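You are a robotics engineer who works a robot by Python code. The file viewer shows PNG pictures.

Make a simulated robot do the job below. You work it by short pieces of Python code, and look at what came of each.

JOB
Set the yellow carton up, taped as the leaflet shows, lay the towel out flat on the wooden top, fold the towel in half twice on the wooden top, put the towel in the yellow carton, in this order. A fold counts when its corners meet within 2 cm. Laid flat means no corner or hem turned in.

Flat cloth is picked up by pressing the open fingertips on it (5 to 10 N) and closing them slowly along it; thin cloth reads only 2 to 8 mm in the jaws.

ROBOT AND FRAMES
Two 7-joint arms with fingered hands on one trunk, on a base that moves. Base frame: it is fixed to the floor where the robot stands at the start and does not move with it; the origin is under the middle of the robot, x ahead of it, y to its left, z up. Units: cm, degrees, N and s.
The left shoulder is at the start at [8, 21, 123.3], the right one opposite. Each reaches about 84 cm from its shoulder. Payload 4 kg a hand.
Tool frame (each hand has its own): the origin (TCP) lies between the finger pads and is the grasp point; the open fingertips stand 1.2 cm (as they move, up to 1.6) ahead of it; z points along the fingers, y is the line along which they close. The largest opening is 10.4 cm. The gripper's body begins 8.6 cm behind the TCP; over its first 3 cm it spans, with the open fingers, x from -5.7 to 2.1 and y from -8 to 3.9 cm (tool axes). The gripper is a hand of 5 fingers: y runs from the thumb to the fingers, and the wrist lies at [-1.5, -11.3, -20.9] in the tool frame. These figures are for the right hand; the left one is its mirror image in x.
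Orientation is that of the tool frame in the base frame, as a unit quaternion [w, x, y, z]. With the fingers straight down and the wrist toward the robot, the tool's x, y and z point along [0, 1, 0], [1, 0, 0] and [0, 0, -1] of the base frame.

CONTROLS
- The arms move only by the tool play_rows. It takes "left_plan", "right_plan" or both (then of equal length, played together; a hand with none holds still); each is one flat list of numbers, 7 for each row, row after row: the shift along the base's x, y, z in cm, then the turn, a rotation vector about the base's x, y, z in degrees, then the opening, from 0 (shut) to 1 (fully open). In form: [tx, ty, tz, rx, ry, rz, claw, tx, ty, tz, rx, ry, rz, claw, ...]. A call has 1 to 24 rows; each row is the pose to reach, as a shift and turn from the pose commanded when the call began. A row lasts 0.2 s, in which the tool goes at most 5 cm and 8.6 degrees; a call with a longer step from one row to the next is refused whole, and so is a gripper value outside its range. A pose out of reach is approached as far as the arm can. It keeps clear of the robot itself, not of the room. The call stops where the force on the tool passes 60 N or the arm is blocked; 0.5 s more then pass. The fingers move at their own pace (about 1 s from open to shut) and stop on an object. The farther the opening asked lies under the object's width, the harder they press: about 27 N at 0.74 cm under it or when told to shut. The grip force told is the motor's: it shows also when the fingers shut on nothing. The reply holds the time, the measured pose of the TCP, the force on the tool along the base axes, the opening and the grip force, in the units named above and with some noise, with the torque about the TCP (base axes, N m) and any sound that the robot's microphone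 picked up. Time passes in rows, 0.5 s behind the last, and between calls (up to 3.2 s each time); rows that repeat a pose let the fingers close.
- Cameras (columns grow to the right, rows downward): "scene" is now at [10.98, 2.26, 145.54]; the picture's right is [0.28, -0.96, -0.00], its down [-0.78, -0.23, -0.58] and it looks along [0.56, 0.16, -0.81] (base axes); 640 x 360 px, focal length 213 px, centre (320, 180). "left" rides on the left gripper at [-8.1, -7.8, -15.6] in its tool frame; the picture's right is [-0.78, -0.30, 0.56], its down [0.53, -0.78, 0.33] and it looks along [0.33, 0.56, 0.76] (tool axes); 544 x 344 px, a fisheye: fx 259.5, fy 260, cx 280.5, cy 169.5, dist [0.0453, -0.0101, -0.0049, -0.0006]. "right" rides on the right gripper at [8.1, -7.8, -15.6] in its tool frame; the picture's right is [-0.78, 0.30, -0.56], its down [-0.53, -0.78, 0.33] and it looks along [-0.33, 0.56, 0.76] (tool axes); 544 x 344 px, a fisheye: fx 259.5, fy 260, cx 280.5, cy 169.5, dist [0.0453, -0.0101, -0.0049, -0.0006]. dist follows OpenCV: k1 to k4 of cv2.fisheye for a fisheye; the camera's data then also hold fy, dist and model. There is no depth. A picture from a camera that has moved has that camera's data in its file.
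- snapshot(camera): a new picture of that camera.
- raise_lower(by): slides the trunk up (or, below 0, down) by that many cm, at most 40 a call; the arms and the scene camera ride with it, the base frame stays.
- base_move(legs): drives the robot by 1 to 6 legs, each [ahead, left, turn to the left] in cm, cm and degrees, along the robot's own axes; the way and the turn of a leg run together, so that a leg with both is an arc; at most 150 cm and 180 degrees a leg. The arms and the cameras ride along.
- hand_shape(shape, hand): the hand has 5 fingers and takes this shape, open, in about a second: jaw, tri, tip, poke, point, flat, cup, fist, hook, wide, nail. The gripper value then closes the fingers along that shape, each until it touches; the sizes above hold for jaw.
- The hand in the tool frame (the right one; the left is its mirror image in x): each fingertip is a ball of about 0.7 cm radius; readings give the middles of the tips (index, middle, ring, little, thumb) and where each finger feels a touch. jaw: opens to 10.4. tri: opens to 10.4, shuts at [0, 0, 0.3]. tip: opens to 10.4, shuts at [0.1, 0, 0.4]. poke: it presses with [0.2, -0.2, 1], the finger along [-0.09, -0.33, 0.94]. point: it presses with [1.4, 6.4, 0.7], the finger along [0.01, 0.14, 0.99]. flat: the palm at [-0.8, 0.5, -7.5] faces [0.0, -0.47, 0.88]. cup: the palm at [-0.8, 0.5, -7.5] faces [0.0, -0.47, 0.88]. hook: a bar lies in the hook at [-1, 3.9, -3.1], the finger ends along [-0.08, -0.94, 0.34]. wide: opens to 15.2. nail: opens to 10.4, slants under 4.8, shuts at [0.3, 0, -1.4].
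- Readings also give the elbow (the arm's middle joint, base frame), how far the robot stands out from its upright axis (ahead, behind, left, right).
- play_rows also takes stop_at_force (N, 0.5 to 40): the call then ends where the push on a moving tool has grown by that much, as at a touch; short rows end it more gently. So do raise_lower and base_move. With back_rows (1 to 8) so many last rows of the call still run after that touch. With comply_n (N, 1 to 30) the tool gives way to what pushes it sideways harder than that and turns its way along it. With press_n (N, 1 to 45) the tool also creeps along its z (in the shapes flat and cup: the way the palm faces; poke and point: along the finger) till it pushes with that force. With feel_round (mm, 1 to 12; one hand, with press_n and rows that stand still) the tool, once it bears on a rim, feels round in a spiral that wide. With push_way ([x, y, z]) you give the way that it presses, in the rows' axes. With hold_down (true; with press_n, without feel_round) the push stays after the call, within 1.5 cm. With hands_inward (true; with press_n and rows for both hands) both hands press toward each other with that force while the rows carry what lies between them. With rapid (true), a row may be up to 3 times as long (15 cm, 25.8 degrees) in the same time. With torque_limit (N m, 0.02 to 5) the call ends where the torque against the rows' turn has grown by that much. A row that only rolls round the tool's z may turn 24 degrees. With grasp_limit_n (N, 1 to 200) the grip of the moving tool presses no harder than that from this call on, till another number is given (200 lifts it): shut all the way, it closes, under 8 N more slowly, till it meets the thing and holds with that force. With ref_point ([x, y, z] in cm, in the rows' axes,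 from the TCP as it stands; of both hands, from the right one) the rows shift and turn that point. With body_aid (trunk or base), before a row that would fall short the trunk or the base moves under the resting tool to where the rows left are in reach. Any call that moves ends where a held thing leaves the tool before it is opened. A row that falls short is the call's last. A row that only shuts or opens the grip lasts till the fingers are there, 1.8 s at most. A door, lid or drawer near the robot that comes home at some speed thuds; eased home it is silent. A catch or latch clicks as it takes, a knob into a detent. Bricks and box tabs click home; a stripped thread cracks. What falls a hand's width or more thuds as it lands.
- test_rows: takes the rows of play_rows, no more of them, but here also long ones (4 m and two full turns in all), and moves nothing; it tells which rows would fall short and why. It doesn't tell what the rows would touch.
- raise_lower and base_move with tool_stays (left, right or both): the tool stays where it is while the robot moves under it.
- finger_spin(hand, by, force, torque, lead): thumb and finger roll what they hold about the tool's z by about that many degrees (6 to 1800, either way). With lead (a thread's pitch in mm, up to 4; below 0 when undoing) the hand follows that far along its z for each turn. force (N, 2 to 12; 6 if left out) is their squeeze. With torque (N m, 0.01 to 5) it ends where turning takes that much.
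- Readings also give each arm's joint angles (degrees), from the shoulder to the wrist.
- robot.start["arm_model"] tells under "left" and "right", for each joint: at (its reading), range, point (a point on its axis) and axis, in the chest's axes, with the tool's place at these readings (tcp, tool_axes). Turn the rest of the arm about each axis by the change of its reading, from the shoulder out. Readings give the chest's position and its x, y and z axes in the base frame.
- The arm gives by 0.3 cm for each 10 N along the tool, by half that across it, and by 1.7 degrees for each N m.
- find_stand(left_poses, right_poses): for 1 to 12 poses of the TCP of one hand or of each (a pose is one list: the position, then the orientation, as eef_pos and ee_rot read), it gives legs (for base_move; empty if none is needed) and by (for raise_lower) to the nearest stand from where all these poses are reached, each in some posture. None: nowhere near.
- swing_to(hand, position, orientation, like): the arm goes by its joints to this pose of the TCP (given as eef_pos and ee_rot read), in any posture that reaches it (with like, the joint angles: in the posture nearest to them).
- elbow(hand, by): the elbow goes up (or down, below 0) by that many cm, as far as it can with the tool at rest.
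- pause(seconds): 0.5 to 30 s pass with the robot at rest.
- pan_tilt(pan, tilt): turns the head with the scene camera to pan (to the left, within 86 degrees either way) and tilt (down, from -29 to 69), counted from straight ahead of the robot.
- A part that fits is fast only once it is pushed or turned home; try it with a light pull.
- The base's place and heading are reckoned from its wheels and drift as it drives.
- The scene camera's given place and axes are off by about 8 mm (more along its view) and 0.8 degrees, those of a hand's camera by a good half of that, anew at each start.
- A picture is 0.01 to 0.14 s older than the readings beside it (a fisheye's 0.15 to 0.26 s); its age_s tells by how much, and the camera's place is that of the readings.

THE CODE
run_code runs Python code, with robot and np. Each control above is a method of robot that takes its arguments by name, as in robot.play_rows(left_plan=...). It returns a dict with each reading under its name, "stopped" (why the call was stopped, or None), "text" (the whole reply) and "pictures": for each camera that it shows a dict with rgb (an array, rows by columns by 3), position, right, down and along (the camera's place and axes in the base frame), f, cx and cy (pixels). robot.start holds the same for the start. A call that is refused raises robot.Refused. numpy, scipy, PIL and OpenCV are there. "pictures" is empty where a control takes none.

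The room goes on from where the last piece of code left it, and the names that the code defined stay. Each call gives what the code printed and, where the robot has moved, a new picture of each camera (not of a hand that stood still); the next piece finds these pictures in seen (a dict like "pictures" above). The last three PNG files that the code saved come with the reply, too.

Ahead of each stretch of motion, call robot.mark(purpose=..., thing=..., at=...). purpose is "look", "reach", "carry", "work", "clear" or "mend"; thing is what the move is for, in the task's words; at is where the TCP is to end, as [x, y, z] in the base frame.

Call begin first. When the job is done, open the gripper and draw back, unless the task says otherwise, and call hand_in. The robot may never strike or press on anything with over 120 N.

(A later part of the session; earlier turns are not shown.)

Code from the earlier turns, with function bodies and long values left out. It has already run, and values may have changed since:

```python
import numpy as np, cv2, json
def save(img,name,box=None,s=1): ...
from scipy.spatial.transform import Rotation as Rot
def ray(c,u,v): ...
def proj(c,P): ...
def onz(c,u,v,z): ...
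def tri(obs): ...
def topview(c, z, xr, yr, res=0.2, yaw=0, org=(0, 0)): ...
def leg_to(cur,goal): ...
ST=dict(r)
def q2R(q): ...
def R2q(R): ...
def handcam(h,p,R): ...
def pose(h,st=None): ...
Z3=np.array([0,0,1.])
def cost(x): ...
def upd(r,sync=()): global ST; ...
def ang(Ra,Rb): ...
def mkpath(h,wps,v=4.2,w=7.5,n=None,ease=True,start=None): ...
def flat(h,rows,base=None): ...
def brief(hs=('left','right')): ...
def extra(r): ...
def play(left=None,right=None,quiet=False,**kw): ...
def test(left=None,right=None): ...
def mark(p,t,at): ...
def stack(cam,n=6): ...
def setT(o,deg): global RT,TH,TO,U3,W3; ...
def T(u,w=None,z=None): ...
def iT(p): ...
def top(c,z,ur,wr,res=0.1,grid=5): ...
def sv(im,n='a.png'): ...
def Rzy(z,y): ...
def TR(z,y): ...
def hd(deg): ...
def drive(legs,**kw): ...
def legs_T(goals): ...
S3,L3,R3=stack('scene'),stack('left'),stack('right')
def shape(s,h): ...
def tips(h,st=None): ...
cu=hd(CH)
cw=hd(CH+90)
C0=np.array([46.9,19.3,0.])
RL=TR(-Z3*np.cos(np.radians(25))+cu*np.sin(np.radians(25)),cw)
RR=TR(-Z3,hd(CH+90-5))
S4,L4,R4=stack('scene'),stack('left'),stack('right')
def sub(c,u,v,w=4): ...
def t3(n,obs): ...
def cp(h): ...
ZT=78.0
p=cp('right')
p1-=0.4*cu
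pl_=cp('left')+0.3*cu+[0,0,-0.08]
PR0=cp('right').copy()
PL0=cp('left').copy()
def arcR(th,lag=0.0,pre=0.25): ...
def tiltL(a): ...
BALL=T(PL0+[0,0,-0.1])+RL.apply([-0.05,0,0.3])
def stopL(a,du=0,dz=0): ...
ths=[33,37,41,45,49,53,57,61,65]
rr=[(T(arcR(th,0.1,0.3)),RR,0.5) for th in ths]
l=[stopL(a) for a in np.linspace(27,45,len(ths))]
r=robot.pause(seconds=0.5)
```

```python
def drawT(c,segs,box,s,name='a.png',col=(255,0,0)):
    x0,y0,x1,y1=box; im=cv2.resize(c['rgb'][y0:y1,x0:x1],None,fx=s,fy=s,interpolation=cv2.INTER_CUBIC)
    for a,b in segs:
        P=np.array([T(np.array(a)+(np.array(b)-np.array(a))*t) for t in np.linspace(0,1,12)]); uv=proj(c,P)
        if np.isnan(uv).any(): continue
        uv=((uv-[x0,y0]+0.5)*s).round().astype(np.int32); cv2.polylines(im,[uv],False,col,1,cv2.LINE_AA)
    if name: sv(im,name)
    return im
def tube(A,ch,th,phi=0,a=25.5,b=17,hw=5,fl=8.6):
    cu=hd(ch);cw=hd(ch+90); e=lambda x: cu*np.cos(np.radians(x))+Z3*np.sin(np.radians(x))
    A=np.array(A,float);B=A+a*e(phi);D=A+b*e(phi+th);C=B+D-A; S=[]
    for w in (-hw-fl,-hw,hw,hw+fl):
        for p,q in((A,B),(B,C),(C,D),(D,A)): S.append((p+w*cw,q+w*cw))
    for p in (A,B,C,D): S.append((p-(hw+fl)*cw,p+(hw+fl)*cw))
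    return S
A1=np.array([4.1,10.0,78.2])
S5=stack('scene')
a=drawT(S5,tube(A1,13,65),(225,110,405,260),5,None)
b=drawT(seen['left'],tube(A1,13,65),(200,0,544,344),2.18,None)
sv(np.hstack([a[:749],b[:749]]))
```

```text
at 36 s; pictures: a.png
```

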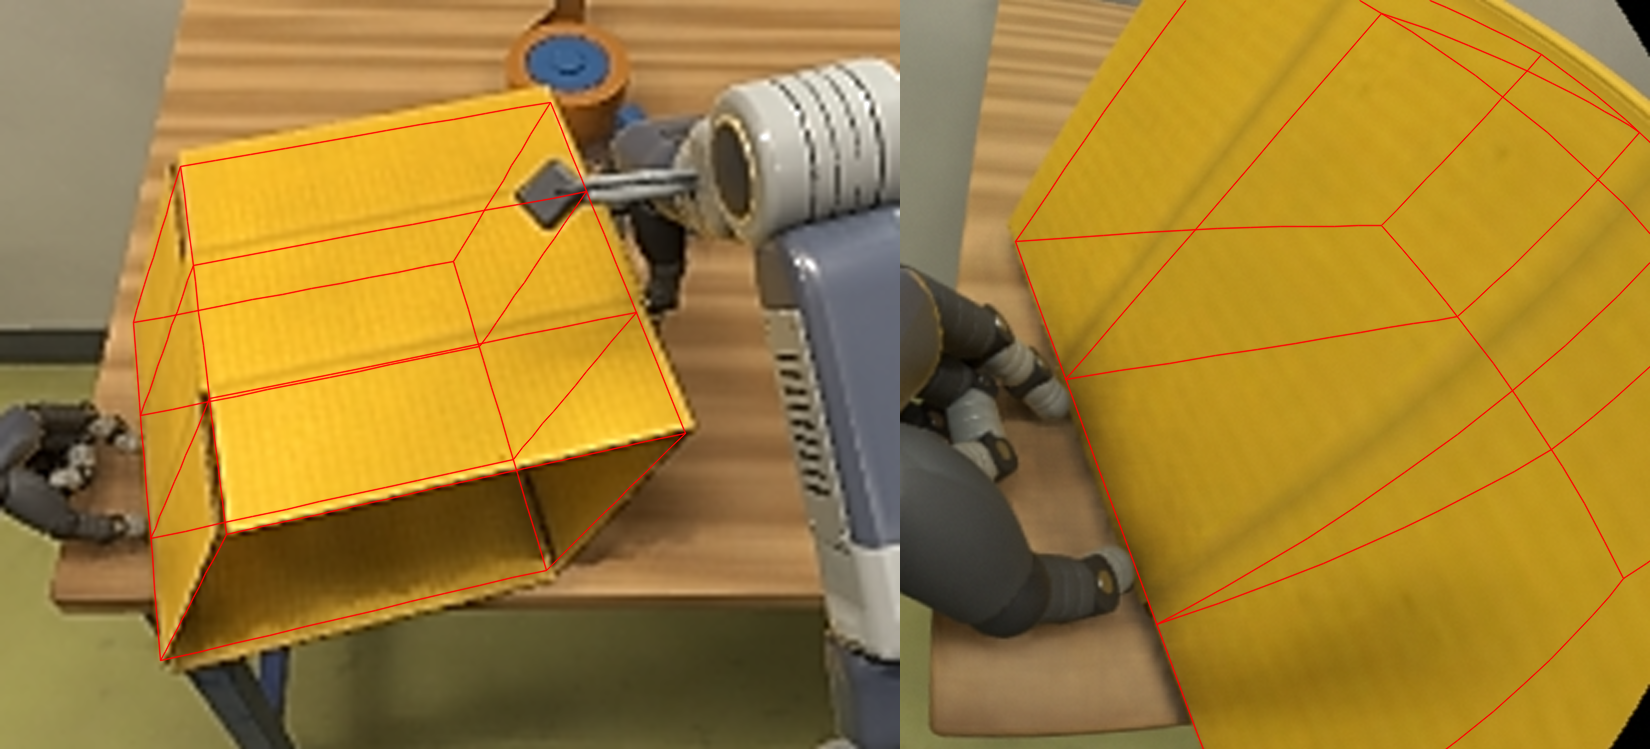

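```python
mark('work','yellow carton',T(arcR(102,0.6)))
ths=[69,74,79,84,89,94,98,102]
rr=[(T(arcR(th,0.6,0.2)),RR,0.5) for th in ths]
l=[stopL(a,0,0.1) for a in np.linspace(47,56,len(ths))]
play(l,rr,stop_at_force=6)
r=robot.pause(seconds=1.0); upd(r); brief()
a=drawT(stack('scene',3),tube(A1,13,102),(205,110,385,260),5)
```

```text
> left_touch: [[-0.26, 3.5, 1.15], -, -, -, [-0.37, -3.66, 1.12]]
  > right_touch: [[1.18, 3.16, 0.57], -, -, -, [0.71, -3.54, 0.53]]
  > left joints allow a turn about the tool's z of: [90.0, -180.0]
  > right joints allow a turn about the tool's z of: [140.0, -170.0]
left p [53.19 10.12 79.25] err [0.05 0.04 0.15] rerr 0.2 F [-1.0, 0.5, -0.9] w 5.17 gf 0.0 q [46.3, 2.0, -7.2, 77.6, 65.8, -70.3, -24.5]
right p [78.05 10.54 94.32] err [ 0.05 -0.17 -0.05] rerr 0.5 F [1.7, 0.1, 0.4] w 5.25 gf 0.0 q [-18.2, 30.3, -14.5, 95.9, -6.8, -90.9, 21.7]
left p [53.18 10.12 79.26] err [0.04 0.04 0.16] rerr 0.2 F [-2.0, -1.3, -1.0] w 5.21 gf 0.1 q [46.4, 2.0, -7.2, 77.6, 65.7, -70.4, -24.5]
right p [78.06 10.54 94.32] err [ 0.06 -0.17 -0.05] rerr 0.5 F [0.3, 1.3, 0.2] w 5.22 gf 0.1 q [-18.2, 30.3, -14.5, 96.0, -6.7, -90.8, 21.7]
at 42 s; pictures: scene, right, left, a.png
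```

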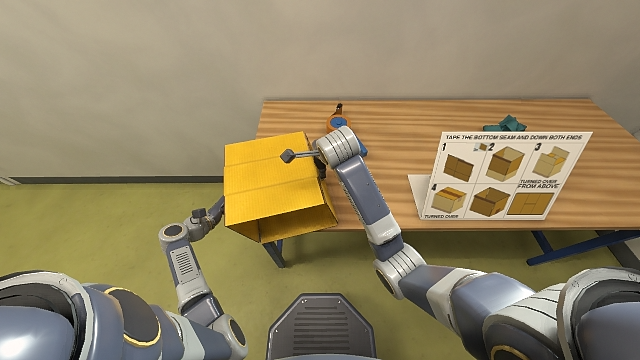

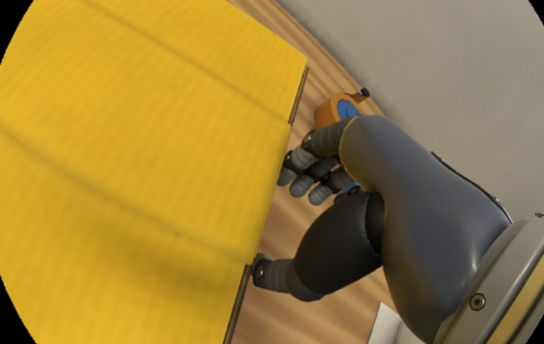

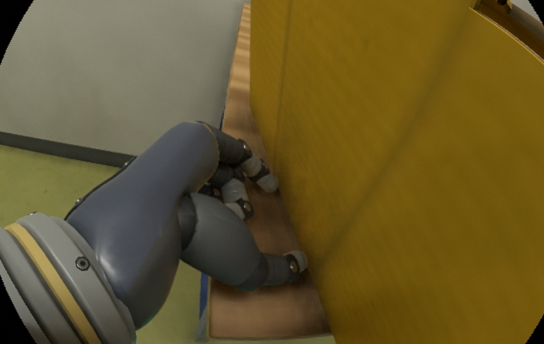

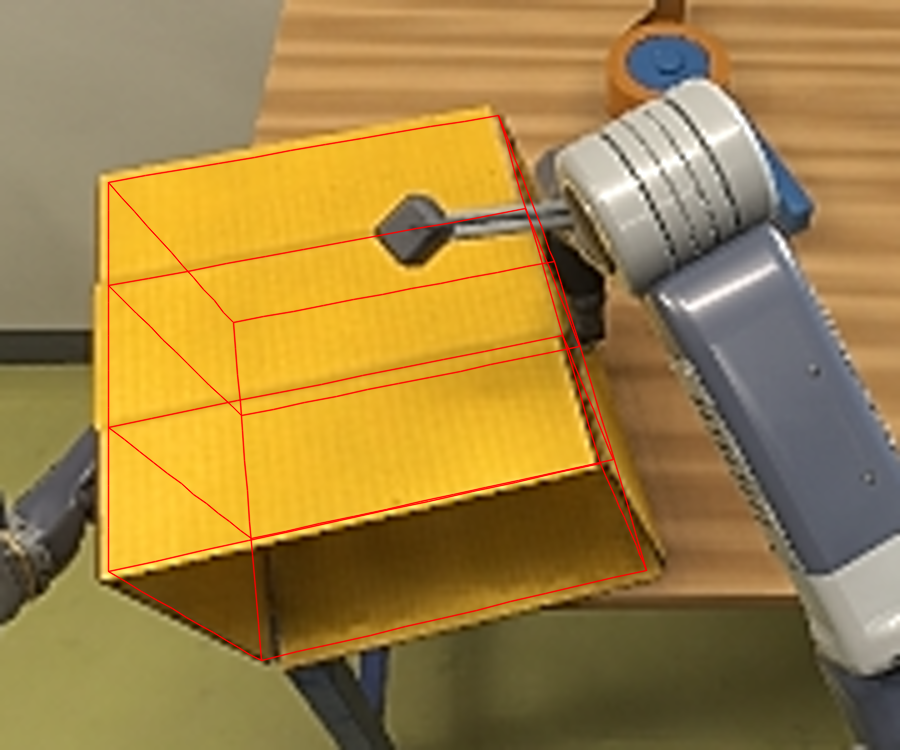

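```python
mark('clear','yellow carton',T(arcR(82,0.6)))
rr=[(T(arcR(th,0.6,0.2)),RR,0.5) for th in (99,95,90,86,82)]
play(None,rr)
a=drawT(stack('scene',3),tube(A1,13,90),(205,110,385,260),5)
```

```text
> right_touch: [-, -, -, -, [0.85, -4.12, -1.37]]
  > right joints allow a turn about the tool's z of: [170.0, -190.0]
right p [83.95 10.88 94.43] err [ 0.06 -0.15 -0.14] rerr 0.5 F [1.0, 0.1, -0.2] w 5.28 gf 0.0 q [-11.2, 28.7, -11.1, 98.7, -2.6, -90.5, 12.8]
at 43 s; pictures: scene, right, a.png
```

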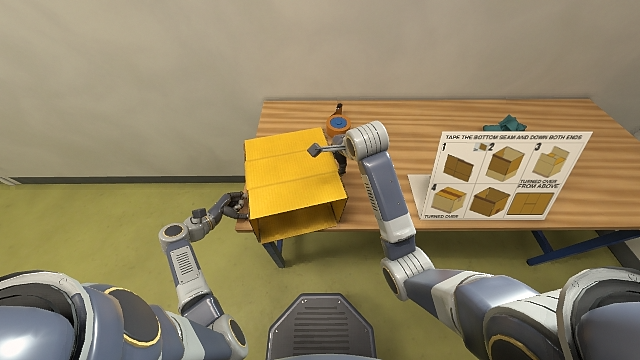

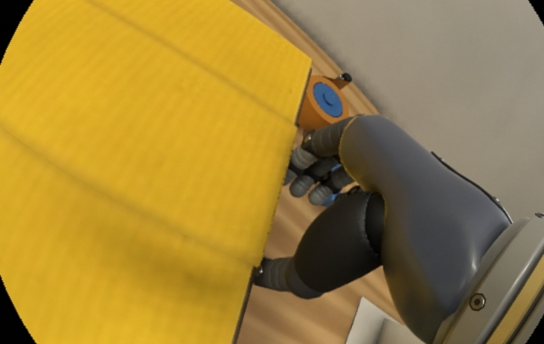

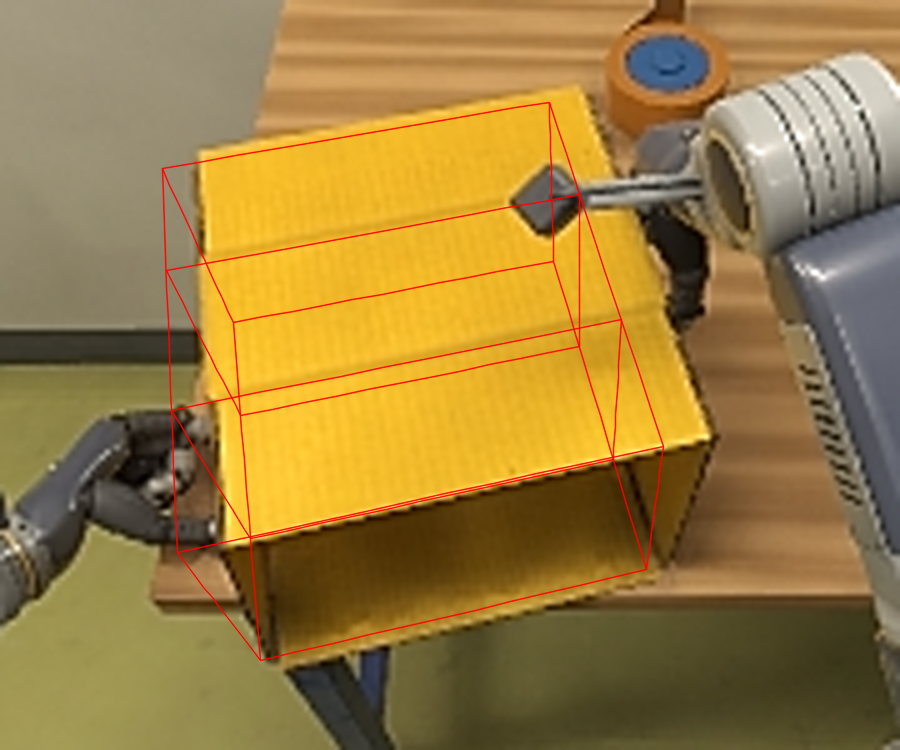

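```python
r=robot.pause(seconds=1.5); upd(r); print(r['text'])
fs=[]
for i in range(20):
    s=robot.snapshot(camera='scene')
    if i==0: print(s.keys(), s['text'][:300])
    if 'right_contact_force' in s: fs.append(s['right_contact_force']+s['left_contact_force'])
print(np.mean(fs,0) if fs else None, np.std(fs,0) if fs else None)
```

```text
t: 44.5
left_eef_pos: [53.24, 10.16, 79.19]
left_ee_rot: [0.469, -0.023, 0.883, 0.013]
left_contact_force: [-0.8, -0.4, 0.2]
left_mean force: [-0.09, -0.07, 0.13]
left_wrist_torque: [-0.01, 0.02, 0.0]
left_gripper_width: 5.33
left_grip_force: 0.0
left_shape: tip
left_fingertips: [[0.01, 3.32, 0.38], [0.94, -0.44, -4.68], [2.53, -0.68, -5.53], [3.63, -0.88, -6.23], [0.03, -3.51, 0.31]]
left_touch: [[-0.31, 3.55, 1.18], -, -, -, -]
left_joint angles: [46.3, 2.0, -7.2, 77.7, 65.7, -70.3, -24.4]
left_elbow: [49.87, -28.99, 93.17]
right_eef_pos: [83.92, 10.88, 94.43]
right_ee_rot: [-0.002, 0.014, 1.0, 0.002]
right_contact_force: [0.8, -0.2, 0.3]
right_mean force: [0.71, -0.03, 0.12]
right_wrist_torque: [0.01, 0.03, -0.06]
right_gripper_width: 5.24
right_grip_force: 0.0
right_shape: jaw
right_fingertips: [[0.63, 3.27, 0.48], [-1.07, 3.3, 0.4], [-2.67, 3.38, 0.05], [-4.29, 3.58, -1.18], [0.02, -3.44, 0.34]]
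right_touch: [[1.43, 4.0, -1.81], -, -, -, -]
right_joint angles: [-11.2, 28.7, -11.2, 98.7, -2.7, -90.5, 12.9]
right_elbow: [91.13, -22.72, 96.03]
trunk travel left (down, up): [-60.8, 23.2]
robot x, y, heading: [68.19, -39.61, 79.2]
stands out: [59.2, 27.0, 44.8, 28.5]
chest position: [68.79, -39.22, 123.2]
chest axes: [[0.1852, 0.9827, -0.0021], [-0.9827, 0.1852, -0.0004], [-0.0001, 0.0021, 1.0]]
head pan, tilt: [-0.1, 55.9]
dict_keys(['stopped', 'text', 'taken', 'pictures']) taken
None None
at 45 s; pictures: scene
```

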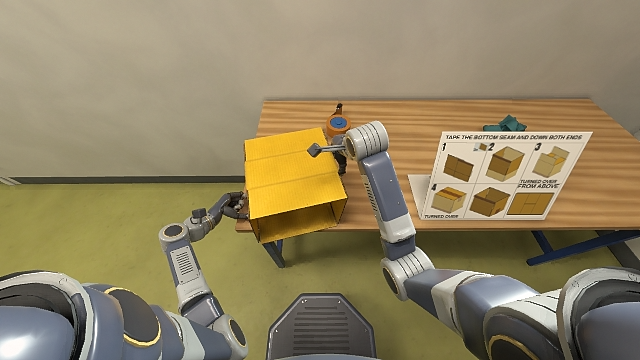

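```python
def mean(h): return ST.get(h+'_mean force')
mark('work','yellow carton',T(arcR(127,0.6)))
ths=[87,93,99,105,111,116,120,124,127,127,127,127]
rr=[(T(arcR(th,0.7,0.2)),RR,0.5) for th in ths]
l=[stopL(a,du,dz) for a,du,dz in zip([59,62,65,68,70,72,72,72,72,72,72,72],[0,0,-.1,-.3,-.5,-.7,-.9,-1.1,-1.2,-1.2,-1.2,-1.2],[.2,.3,.4,.4,.4,.4,.4,.4,.4,.4,.4,.4])]
play(l,rr,stop_at_force=6)
a=drawT(stack('scene',3),tube(A1,13,127),(185,110,365,260),4)
```

```text
> left_mean force: [-0.59, -0.6, -1.27]
  > left_touch: [[-0.38, 3.55, 1.07], -, -, -, [-0.38, -3.73, 1.12]]
  > right_mean force: [0.74, 0.29, 0.02]
  > right_touch: [[1.0, 3.51, 1.22], -, -, -, -]
  > left joints allow a turn about the tool's z of: [50.0, -160.0]
  > right joints allow a turn about the tool's z of: [120.0, -150.0]
left p [51.88  9.94 79.39] err [-0.03 -0.08  0.08] rerr 0.4 F [-0.5, -0.4, -1.6] w 5.23 gf 0.0 q [48.5, 7.1, -3.9, 61.9, 80.0, -78.2, -30.4]
right p [71.33 10.18 91.15] err [ 0.02 -0.17 -0.07] rerr 0.4 F [1.4, -0.3, 0.6] w 5.18 gf 0.0 q [-26.2, 30.8, -17.5, 88.3, -11.2, -86.5, 32.4]
at 51 s; pictures: scene, right, left, a.png
```

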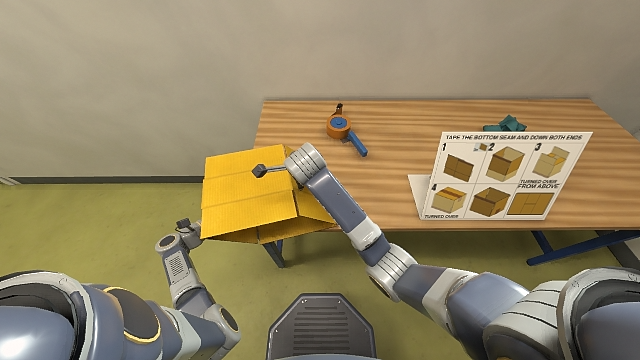

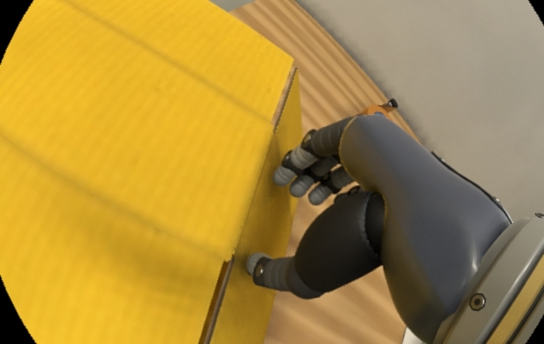

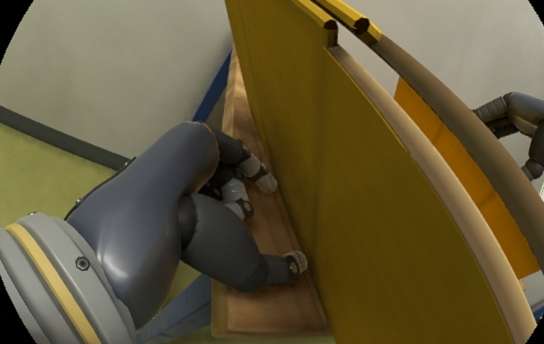

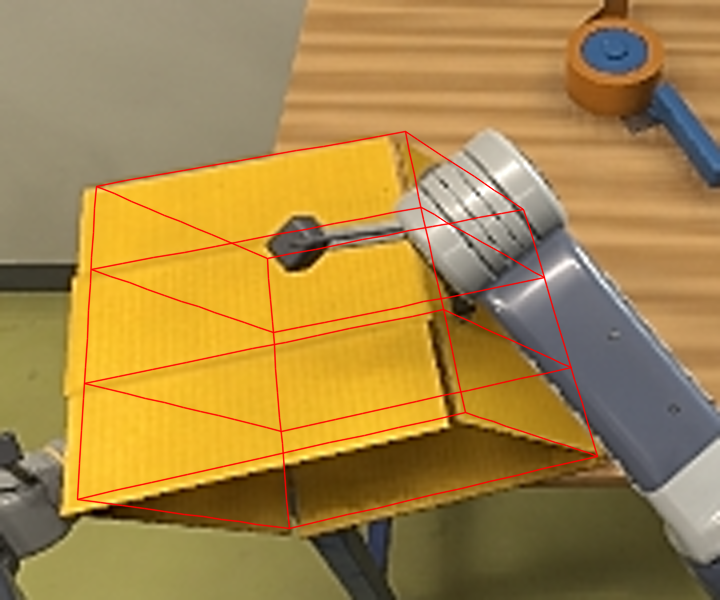

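```python
mark('work','yellow carton',T(arcR(88,0.7)))
ths=[124,118,111,104,97,92,88,88,88,88,88]
rr=[(T(arcR(th,0.7,0.2)),RR,0.5) for th in ths]
play(None,rr)
a=drawT(stack('scene',3),tube(A1,13,90),(205,110,385,260),4)
```

```text
> left_mean force: [-0.09, 0.11, 0.09]
  > right_mean force: [0.14, 0.04, -0.04]
  > right joints allow a turn about the tool's z of: [160.0, -190.0]
right p [82.03 11.03 94.58] err [-0.09  0.1  -0.05] rerr 0.5 F [0.8, -0.7, 0.6] w 5.15 gf 0.0 q [-13.8, 29.4, -11.9, 97.8, -4.2, -90.7, 15.6]
at 53 s; pictures: scene, right, a.png
```

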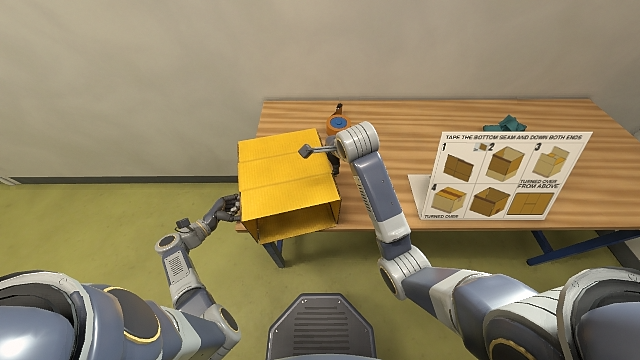

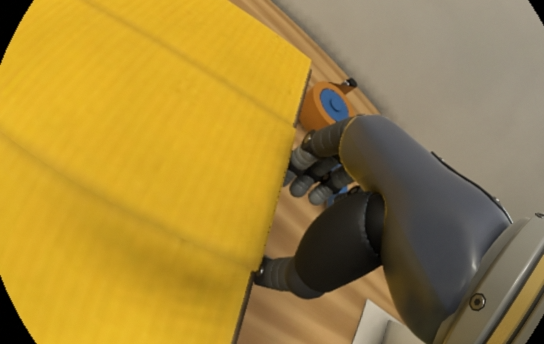

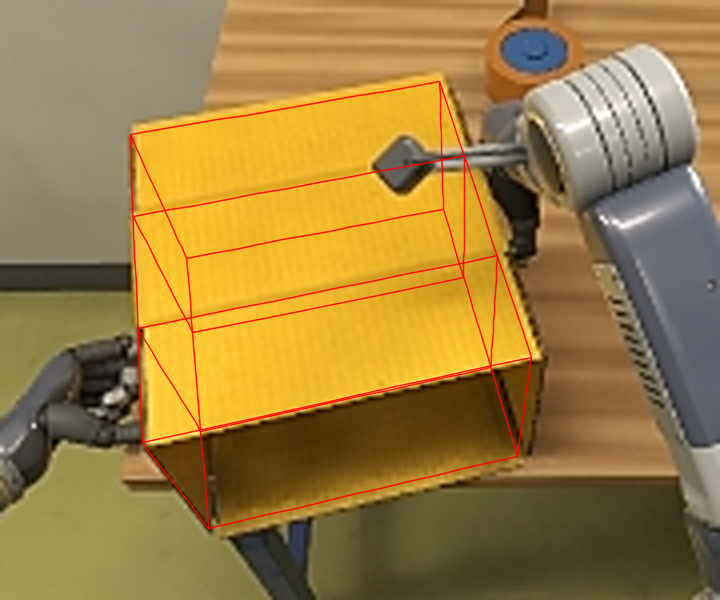

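```python
S6,R6=stack('scene',8),stack('right',8)
def crop(c,box,s,step=10):
    x0,y0,x1,y1=box; im=cv2.resize(c['rgb'][y0:y1,x0:x1],None,fx=s,fy=s,interpolation=cv2.INTER_CUBIC)
    for x in range((x0//step+1)*step,x1,step):
        X=int((x-x0+.5)*s); cv2.line(im,(X,0),(X,6),(255,255,255),1); cv2.putText(im,str(x),(X-12,18),0,0.4,(255,255,255),1)
    for y in range((y0//step+1)*step,y1,step):
        Y=int((y-y0+.5)*s); cv2.line(im,(0,Y),(6,Y),(255,255,255),1); cv2.putText(im,str(y),(8,Y+4),0,0.4,(255,255,255),1)
    return im
def hs(ims):
    H=max(i.shape[0] for i in ims); return np.hstack([np.pad(i,((0,H-i.shape[0]),(0,4),(0,0))) for i in ims])
sv(hs([crop(R6,(298,66,362,130),12),crop(S4,(318,96,374,160),12)]),'a.png')
sv(hs([crop(R3,(215,5,295,80),10),crop(L3,(383,0,460,60),10)]),'b.png')
```

```text
at 53 s; pictures: a.png, b.png
```

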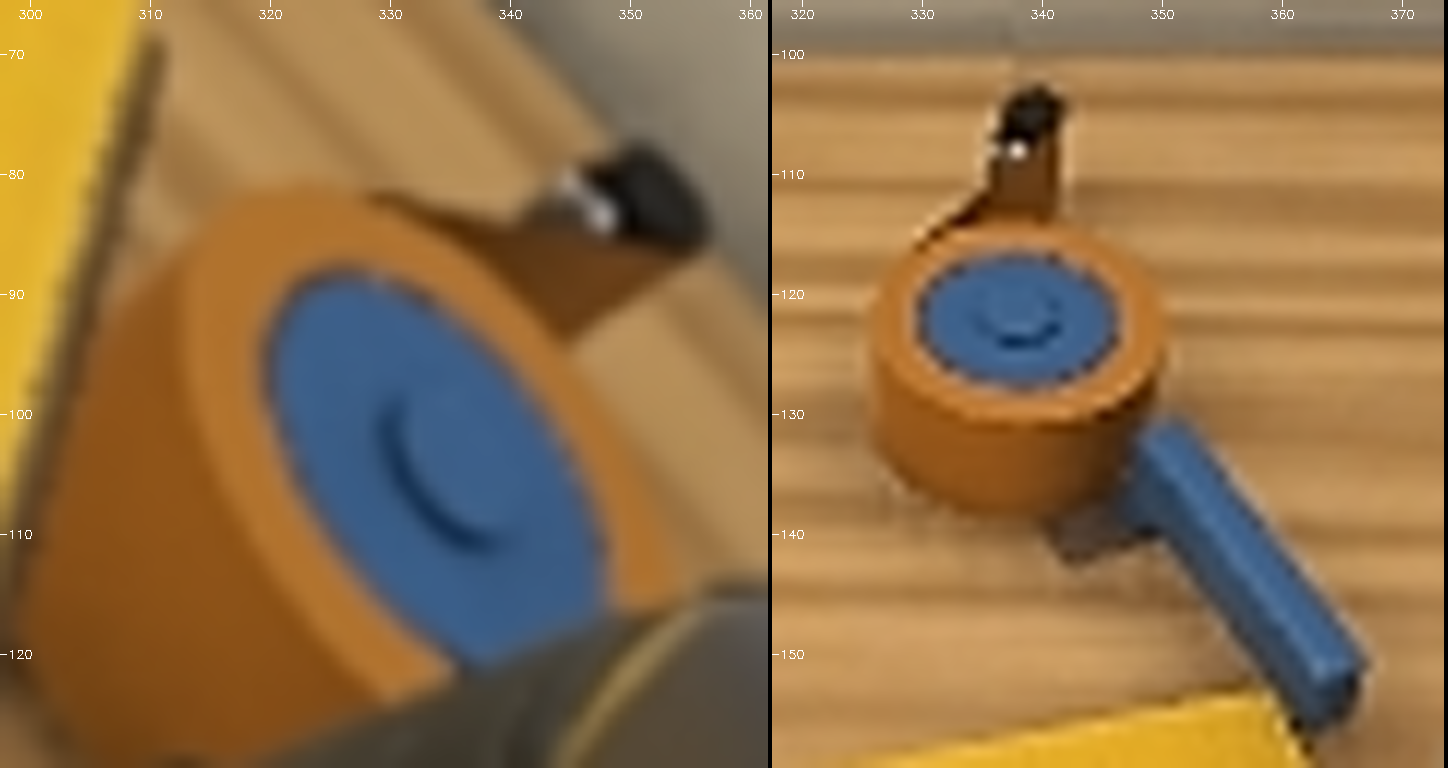

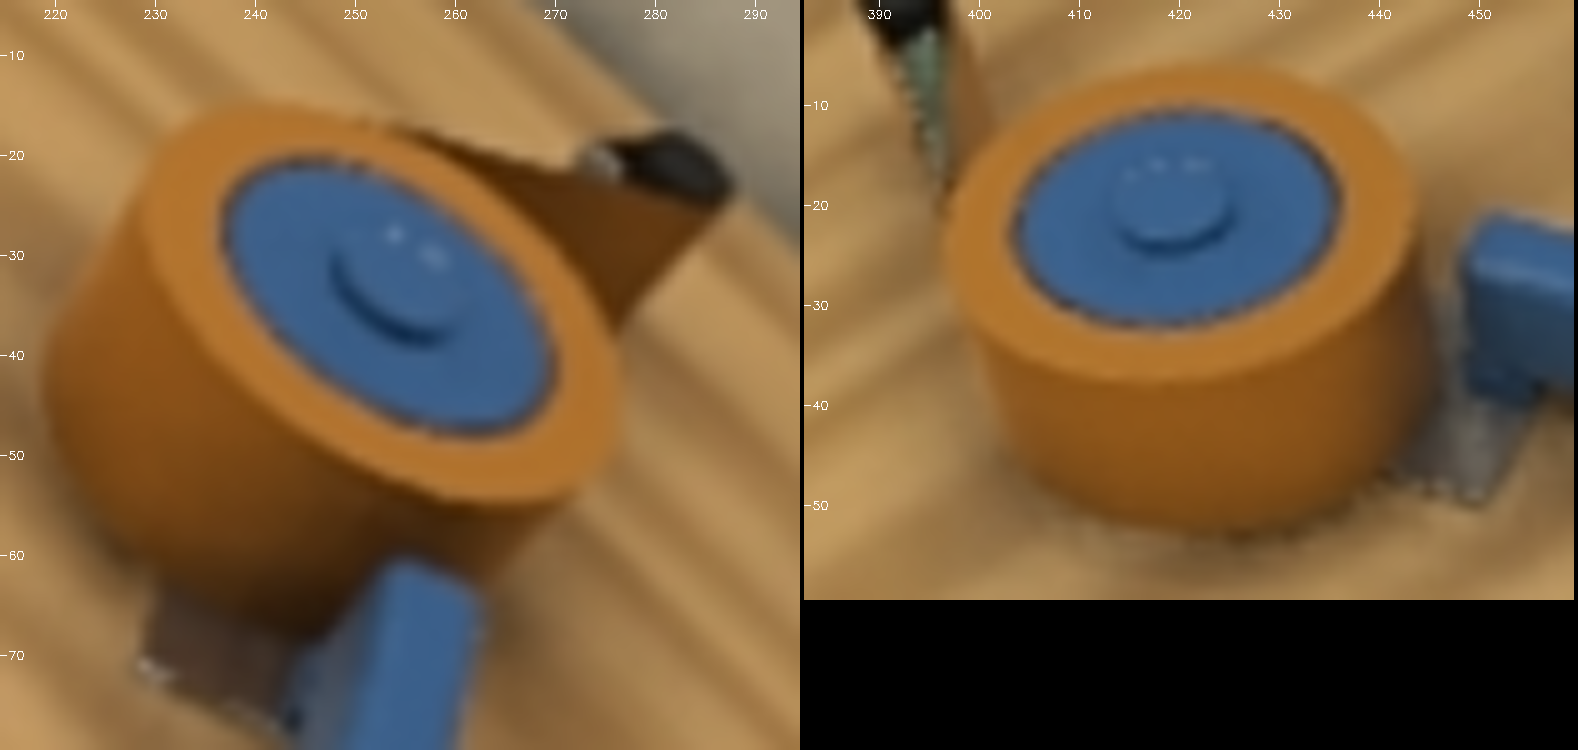

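```python
t3('hub',[(R3,255,32),(L3,419.3,19.3),(R6,335,102.5),(S4,338,121)])
t3('hub hands',[(R3,255,32),(L3,419.3,19.3),(R6,335,102.5)])
t3('roller',[(R3,283,21.5),(R6,352.5,82),(S4,339.5,104.8)])
t3('blade',[(R3,274.3,20.5),(R6,346.3,82),(L3,394.5,3.5),(S4,337.8,107.8)])
t3('handle front',[(R3,258,63),(L3,451.5,23.5),(S4,350,132)])
t3('handle end',[(R3,247.5,116.5),(L3,504,41),(S4,364.5,150.5)])
t3('plate corner',[(R3,228.5,71),(L3,450,50),(S4,342.5,142.3)])
sv(hs([top(c,83.9,(27,52),(28,64),0.05) for c in (S4,L3,R3,R6)]))
AM=robot.start['arm_model']
def fk(h,q,chest=None):
    m=AM[h]; cp_,cR=chest or (np.array(ST['chest position']),np.array(ST['chest axes']).T)
    Rr=np.eye(3); t=np.zeros(3); pts=[]; axs=[]
    for i in range(7):
        p=np.array(m['point'][i]); a=np.array(m['axis'][i]); a=a/np.linalg.norm(a)
        pts.append(Rr@p+t); axs.append(Rr@a)
        Ri=Rot.from_rotvec(a*np.radians(q[i]-m['at'][i])).as_matrix()
        t=t+Rr@(p-Ri@p); Rr=Rr@Ri
    tcp=Rr@np.array(m['tcp'])+t; Rt=Rr@np.array(m['tool_axes']).T
    return cp_+cR@tcp, Rot.from_matrix(cR@Rt), np.array([cp_+cR@p for p in pts]), np.array([cR@a for a in axs])
for h in ('left','right'):
    p,R,pts_,_=fk(h,ST[h+'_joint angles']); print(p-pose(h)[0],ang(R,pose(h)[1]),pts_[3]-ST[h+'_elbow'])
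```

```text
hub [35.58 47.18 84.39] [0.28, 0.31, 0.45, 0.87]
hub hands [35.51 47.51 84.49] [0.09, 0.18, 0.26]
roller [36.98 57.44 84.69] [0.4, 0.55, 0.67]
blade [35.82 56.24 84.25] [0.14, 0.48, 0.43, 0.99]
handle front [40.56 42.13 82.9 ] [0.45, 0.49, 0.93]
handle end [45.57 31.7  82.2 ] [0.08, 0.43, 0.46]
plate corner [37.45 40.07 78.58] [0.37, 0.39, 0.73]
[ 0.16 -0.24  0.17] 0.17161051641615738 [ 0.11 -0.03  0.16]
[ 0.04 -0.34  0.26] 0.1107772149222293 [-0.12 -0.18  0.06]
at 53 s; pictures: none, as the robot has not moved
```

```python
sv(hs([top(c,84.2,(27,50),(28,62),0.05) for c in (S4,L3,R3)]),'gun.png')
```

```text
at 53 s; pictures: gun.png
```

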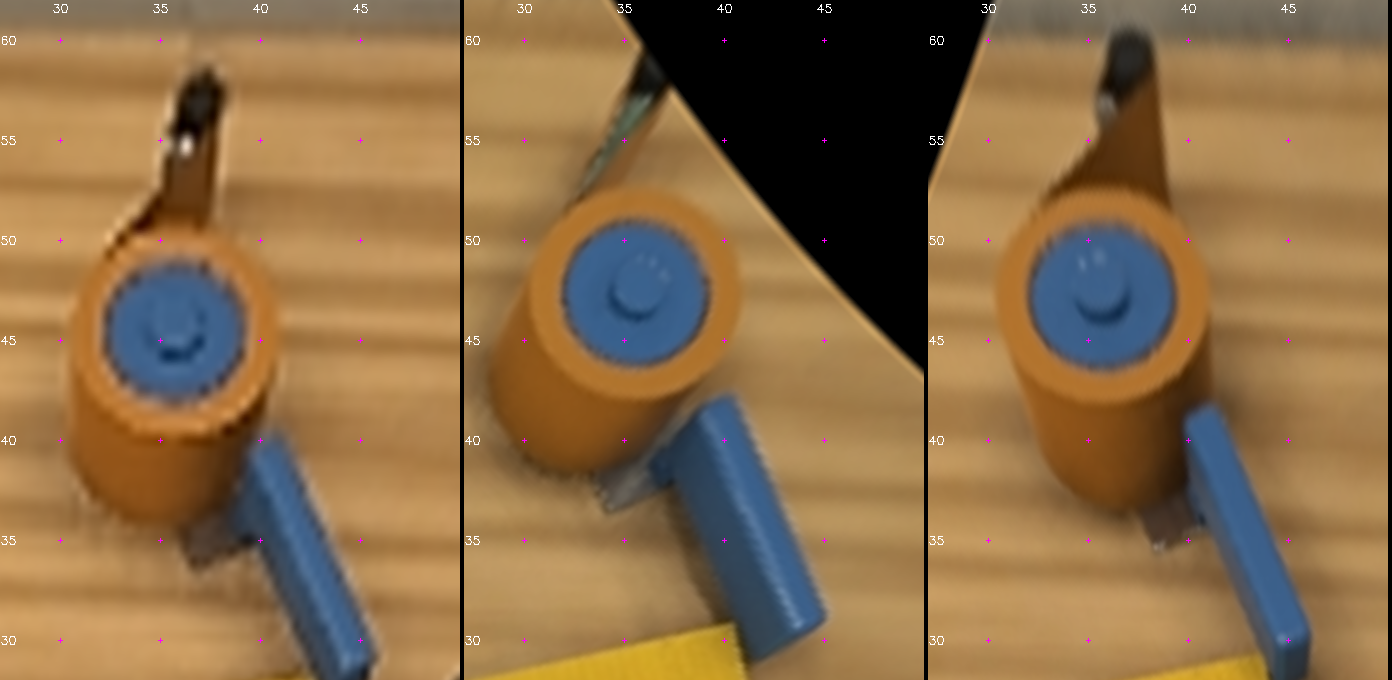

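```python
from scipy.optimize import least_squares
def chest_at(u,w,h,z=123.2):
    p=T(u,w,z); return p,(RT*Rot.from_rotvec([0,0,np.radians(90+h)])).as_matrix()
def ik(h,p,R,q0,chest=None,it=80,pref=0.02):
    q=np.array(q0,float); lim=np.array(AM[h]['range']); mid=lim.mean(1); span=(lim[:,1]-lim[:,0])/2
    for k in range(it):
        P,Rq,pt,ax=fk(h,q,chest); e=np.concatenate([p-P,20*(R*Rq.inv()).as_rotvec()])
        J=np.vstack([np.cross(ax,P-pt).T,20*ax.T])
        if np.linalg.norm(e)<0.03 and k>2: break
        act=np.ones(7)
        for _ in range(3):
            Ja=J*act; Ji=Ja.T@np.linalg.inv(Ja@Ja.T+2.0*np.eye(6)); dq=np.degrees(Ji@e)
            n=(q-mid)/span; dq+=act*((np.eye(7)-Ji@Ja)@(-8*n**5))*(1 if k<it-20 else 0)
            bad=((q+dq>lim[:,1])&(q>=lim[:,1]-.01))|((q+dq<lim[:,0])&(q<=lim[:,0]+.01))
            if not bad.any(): break
            act[bad]=0
        q=np.clip(q+dq*min(1,12/max(np.abs(dq).max(),1e-9)),lim[:,0],lim[:,1])
    P,Rq,pt,ax=fk(h,q,chest)
    return q,np.linalg.norm(P-p),ang(Rq,R),pt
def follow(h,poses,q0=None,chest=None,verbose=True):
    q=np.array(q0 if q0 is not None else ST[h+'_joint angles'],float); out=[]; prev=fk(h,q,chest)[:2]
    for ps in poses:
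        n=int(max(np.linalg.norm(ps[0]-prev[0])/8,ang(prev[1],ps[1])/15))+1; worst=0
        for f in np.linspace(0,1,n+1)[1:]:
            q,ep,er,pt=ik(h,prev[0]+(ps[0]-prev[0])*f,Rot.from_rotvec((ps[1]*prev[1].inv()).as_rotvec()*f)*prev[1],q,chest); worst=max(worst,ep,er/3)
        prev=ps; out.append((q.copy(),ep,er,pt))
        if verbose: print(h[0],'tcp',iT(ps[0]).round(0),'err %.1f %.1f way %.1f'%(ep,er,worst),q.round(0),'elb',iT(pt[3]).round(0),'wr',iT(pt[5]).round(0))
    return out
def rv(ax,deg): return Rot.from_rotvec(np.array(ax,float)/np.linalg.norm(ax)*np.radians(deg))
BA,BB=26.2,17.6
def boxR(yaw,roll): return rv(Z3,yaw)*rv([1,0,0],roll)      # in T; roll 0 = lying, bottom toward the robot; -90 = bottom up
def hold(c,yaw,roll,tl=0,tr=0,gap=0,spin=0):
    B=boxR(yaw,roll); out={}
    for h,s,t in (('left',-1,tl),('right',1,tr)):
        z=np.array([-s*np.cos(np.radians(t)),0,-np.sin(np.radians(t))]); Rh=rv([1,0,0],spin)*Rzy(z,[0,1,0])
        ball=np.array([s*(BA/2+0.2+0.75+gap),0,0]); p=ball-Rh.apply([0,0,0.35])
        out[h]=(T(np.array(c)+B.apply(p)),RT*B*Rh)
    return out
c0=A1+BA/2*cu; c0[2]=ZT+BB/2+0.1; print(c0)
for yawE,tr in ((30,0),(40,-20)):
    seq=[hold(c0,13,0,0,15),hold(c0+[2,2,8],17,-20,0,10),hold(c0+[4,4,10],23,-55,0,tr/2),hold([22,18,ZT+14],yawE,-90,0,tr)]
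    for h in ('left','right'): follow(h,[s[h] for s in seq])
    test([s['left']+(0.5,) for s in seq],[s['right']+(0.5,) for s in seq])
```

```text
[16.86 12.95 86.9 ]
l tcp [ 3. 10. 87.] err 0.0 0.0 way 0.0 [ 47.   6.  -3.  64.  92. -84. -19.] elb [  5. -27.  93.] wr [-15.  -6.  85.]
l tcp [ 5. 11. 95.] err 0.0 0.0 way 0.0 [ 45.   1.  -5.  93.  77. -78.  23.] elb [  7. -29.  93.] wr [-12.  -6.  97.]
l tcp [ 8. 11. 97.] err 0.0 0.0 way 0.0 [ 41.   5.  -9. 105.  58. -87.  74.] elb [  5. -28.  93.] wr [ -9.  -4. 105.]
l tcp [10. 11. 92.] err 0.0 0.0 way 0.0 [ 39.   8. -12.  98.  55. -96. 105.] elb [  4. -27.  93.] wr [ -8.  -1. 103.]
r tcp [31. 16. 87.] err 0.0 0.0 way 0.0 [  0.  21.  12.  58.  76. -74. -17.] elb [ 48. -20.  95.] wr [54. 10. 91.]
r tcp [33. 19. 95.] err 0.0 0.0 way 0.0 [  5.  34.   7.  59.  66. -87.  15.] elb [ 49. -13.  97.] wr [ 55.  16. 101.]
r tcp [34. 23. 97.] err 0.0 0.0 way 0.0 [  8.  53.   0.  36.  60. -97.  44.] elb [ 52.  -6. 104.] wr [ 56.  24. 105.]
r tcp [34. 25. 92.] err 2.7 9.0 way 3.0 [  5.  72. -11.   2.  54. -97.  56.] elb [ 51.  -1. 112.] wr [ 53.  28. 106.]
right hand would fall short: row 4 (row 4: joint 4 at its end (1 is at the shoulder); short by 3.0 cm and 20.0 degrees; no clear posture reaches the last pose from here; it does with the base 10.0 cm ahead and 0.0 to the left and the trunk moved by -15.0; it does with the tool turned by [7.0, -20.0, -21.0] degrees about the base axes; with body_aid the robot looks for a place from which the rows are in reach)
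left fingertips at the last pose, as now bent (base frame): [[60.2, 9.9, 88.8], [55.8, 7.3, 92.5], [55.6, 5.5, 92.9], [55.3, 4.2, 92.9], [60.2, 9.8, 95.5]]
right fingertips at the last pose, as now bent (base frame): [[86.2, 20.0, 88.6], [86.8, 18.4, 88.6], [87.7, 17.1, 88.5], [89.4, 16.0, 88.4], [86.5, 19.5, 95.3]]
l tcp [ 3. 10. 87.] err 0.0 0.0 way 0.0 [ 47.   6.  -3.  64.  92. -84. -19.] elb [  5. -27.  93.] wr [-15.  -6.  85.]
l tcp [ 5. 11. 95.] err 0.0 0.0 way 0.0 [ 45.   1.  -5.  93.  77. -78.  23.] elb [  7. -29.  93.] wr [-12.  -6.  97.]
l tcp [ 8. 11. 97.] err 0.0 0.0 way 0.0 [ 41.   5.  -9. 105.  58. -87.  74.] elb [  5. -28.  93.] wr [ -9.  -4. 105.]
l tcp [11.  9. 92.] err 0.0 0.0 way 0.0 [ 38.  -4. -12. 109.  50. -88. 111.] elb [  8. -32.  94.] wr [ -4.  -6. 103.]
r tcp [31. 16. 87.] err 0.0 0.0 way 0.0 [  0.  21.  12.  58.  76. -74. -17.] elb [ 48. -20.  95.] wr [54. 10. 91.]
r tcp [33. 19. 95.] err 0.0 0.0 way 0.0 [  5.  34.   7.  59.  66. -87.  15.] elb [ 49. -13.  97.] wr [ 55.  16. 101.]
r tcp [34. 23. 97.] err 0.0 0.0 way 0.0 [  8.  46.   4.  45.  63. -94.  50.] elb [ 51.  -9. 101.] wr [ 57.  21. 103.]
r tcp [33. 27. 92.] err 2.1 7.0 way 2.3 [  4.  71.  -7.   2.  54. -92.  62.] elb [ 51.  -1. 112.] wr [ 53.  28. 105.]
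right hand would fall short: row 4 (row 4: joint 4 at its end (1 is at the shoulder); short by 2.5 cm and 14.0 degrees; no clear posture reaches the last pose from here; it does with the base 10.0 cm ahead and 0.0 to the left; it does with the tool turned by [0.0, 0.0, -30.0] degrees about the base axes; with body_aid the robot looks for a place from which the rows are in reach)
left fingertips at the last pose, as now bent (base frame): [[61.3, 7.7, 88.8], [57.3, 4.3, 92.5], [57.4, 2.5, 92.9], [57.4, 1.2, 92.9], [61.2, 7.6, 95.5]]
right fingertips at the last pose, as now bent (base frame): [[85.3, 22.3, 88.6], [85.6, 20.6, 88.6], [86.3, 19.1, 88.5], [87.7, 17.7, 88.4], [85.5, 21.7, 95.3]]
at 53 s; pictures: scene
```

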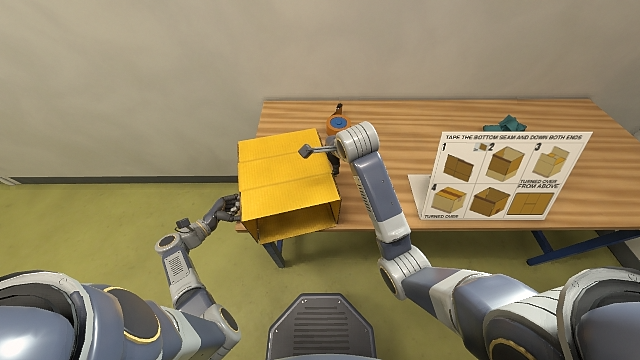

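```python
GUN0=(np.array([37.0,58.6,81.3]),Rot.from_matrix(np.stack([hd(25),Z3,hd(-65)],1)))
def gripG(kap,sgn,gz=19.5):
    k=np.radians(kap); return np.array([-3.6,0,gz]),Rzy([0,-np.cos(k),-np.sin(k)],[sgn,0,0])
def gun_at(p,tdir,lam):
    t=np.array(tdir,float); l=np.radians(lam); gz=Z3*np.cos(l)+t*np.sin(l); gx=t*np.cos(l)-Z3*np.sin(l)
    return np.array(p,float),Rot.from_matrix(np.stack([gx,np.cross(gz,gx),gz],1))
def tool(G,g): return T(G[0]+G[1].apply(g[0])),RT*G[1]*g[1]
for sgn in (1,-1):
  for kap in (0,35):
    g=gripG(kap,sgn); print('--- sgn',sgn,'kap',kap)
    follow('right',[tool(GUN0,g)],robot.start['right_joint angles'],chest_at(27,-30,0,113))
    ch=chest_at(-42,20,-90,123)
    seq=[gun_at([33,15,91],[-1,0,0],0),gun_at([30,15,98],[-1,0,0],10),gun_at([18,15,98],[-1,0,0],25),gun_at([4,15,97],[-1,0,0],45),gun_at([4,15,91],[-1,0,0],55)]
    follow('right',[tool(G,g) for G in seq],robot.start['right_joint angles'],ch)
```

```text
--- sgn 1 kap 0
r tcp [42. 39. 81.] err 0.0 0.0 way 0.0 [-15.  71.  -3.  17. -34. -83.  84.] elb [ 41.   4. 101.] wr [ 32.  33. 102.]
r tcp [ 37.  15. 110.] err 10.2 37.1 way 12.4 [   6.   83.   -5.    2.   90.  -98. -172.] elb [ -5.  -4. 118.] wr [ 25.  -7. 117.]
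r tcp [ 30.  15. 118.] err 7.4 29.4 way 11.0 [   6.   90.   -4.    2.   90. -109. -172.] elb [ -5.  -4. 121.] wr [ 25.  -7. 124.]
r tcp [ 13.  15. 117.] err 2.5 11.5 way 10.0 [  16.   68.  -25.   52.  111. -115. -172.] elb [ -9. -10. 110.] wr [ 18.  -6. 125.]
r tcp [ -7.  15. 113.] err 0.9 3.6 way 2.6 [  33.   43.  -32.  105.  111. -115. -172.] elb [-19. -12. 100.] wr [ -1.  -6. 124.]
r tcp [-10.  15. 105.] err 3.5 14.4 way 4.8 [  40.   34.  -42.  118.   98. -115. -172.] elb [-23. -12.  97.] wr [ -7.  -3. 121.]
--- sgn 1 kap 35
r tcp [42. 39. 81.] err 0.0 0.0 way 0.0 [-15.  39.   2.  64. -34. -66.  93.] elb [44. -5. 89.] wr [37. 23. 98.]
r tcp [ 37.  15. 110.] err 9.6 33.1 way 11.0 [   2.   92.  -34.    2.   90.  -97. -172.] elb [ -4.  -3. 122.] wr [ 25.  -3. 126.]
r tcp [ 30.  15. 118.] err 6.3 22.2 way 9.1 [   2.   99.  -35.    2.   90. -107. -172.] elb [ -4.  -3. 126.] wr [ 25.  -2. 133.]
r tcp [ 13.  15. 117.] err 0.0 0.1 way 5.1 [  18.   85.  -47.   48.  108. -114. -166.] elb [ -6. -12. 119.] wr [ 18.  -1. 134.]
r tcp [ -7.  15. 113.] err 0.0 0.0 way 0.0 [  45.   66.  -52.  119.  107.  -98. -144.] elb [-17. -21. 110.] wr [ -9.  -1. 131.]
r tcp [-10.  15. 105.] err 0.0 0.1 way 0.0 [  62.   50.  -73.  133.   86.  -91. -158.] elb [-25. -22. 103.] wr [-14.  -1. 122.]
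--- sgn -1 kap 0
r tcp [42. 39. 81.] err 3.7 12.6 way 4.2 [   3.   80.  -19.    2.   51.  -87. -119.] elb [ 50.   7. 106.] wr [ 51.  37. 104.]
r tcp [ 37.  15. 110.] err 0.7 2.1 way 0.7 [  4.  76.  36.   2.  62. -57. -14.] elb [ -6.  -2. 114.] wr [ 24.  -5. 109.]
r tcp [ 30.  15. 118.] err 0.0 0.0 way 0.0 [ -7.  63.  35.  42.  62. -69.  -1.] elb [ -9.   3. 108.] wr [ 19.  -6. 114.]
r tcp [ 13.  15. 117.] err 0.0 0.0 way 0.0 [-22.  33.  41.  89.  76. -75.   1.] elb [-21.   6.  97.] wr [  3.  -6. 111.]
r tcp [ -7.  15. 113.] err 0.0 0.0 way 0.0 [-38. -16.  43. 117. 122. -59. -35.] elb [-43.  -6.  95.] wr [-14.  -6. 104.]
r tcp [-10.  15. 105.] err 0.0 0.0 way 0.0 [-31. -21.  31. 103. 134. -72. -65.] elb [-45.  -6.  96.] wr [-15.  -6.  95.]
--- sgn -1 kap 35
r tcp [42. 39. 81.] err 0.0 0.0 way 0.0 [  12.   70.  -22.   14.   71.  -81. -141.] elb [ 54.   5. 101.] wr [57. 34. 99.]
r tcp [ 37.  15. 110.] err 0.0 0.0 way 0.0 [  1.  85.  18.   7.  37. -56.  -0.] elb [ -5.  -1. 118.] wr [ 25.  -3. 121.]
r tcp [ 30.  15. 118.] err 0.0 0.0 way 0.0 [ -5.  68.  16.  54.  36. -72.  12.] elb [ -7.   2. 110.] wr [ 17.  -3. 126.]
r tcp [ 13.  15. 117.] err 0.0 0.0 way 0.0 [-11.  36.  18. 107.  42. -78.  15.] elb [-18.   3.  98.] wr [ -2.  -3. 122.]
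r tcp [ -7.  15. 113.] err 0.0 0.0 way 0.0 [-15. -24.  19. 143.  74. -44. -17.] elb [-48.  -4.  96.] wr [-23.  -3. 113.]
r tcp [-10.  15. 105.] err 0.0 0.0 way 0.0 [ -5. -41.   8. 128. 116. -46. -78.] elb [-55.  -3. 102.] wr [-25.  -3. 102.]
at 53 s; pictures: none, as the robot has not moved
```

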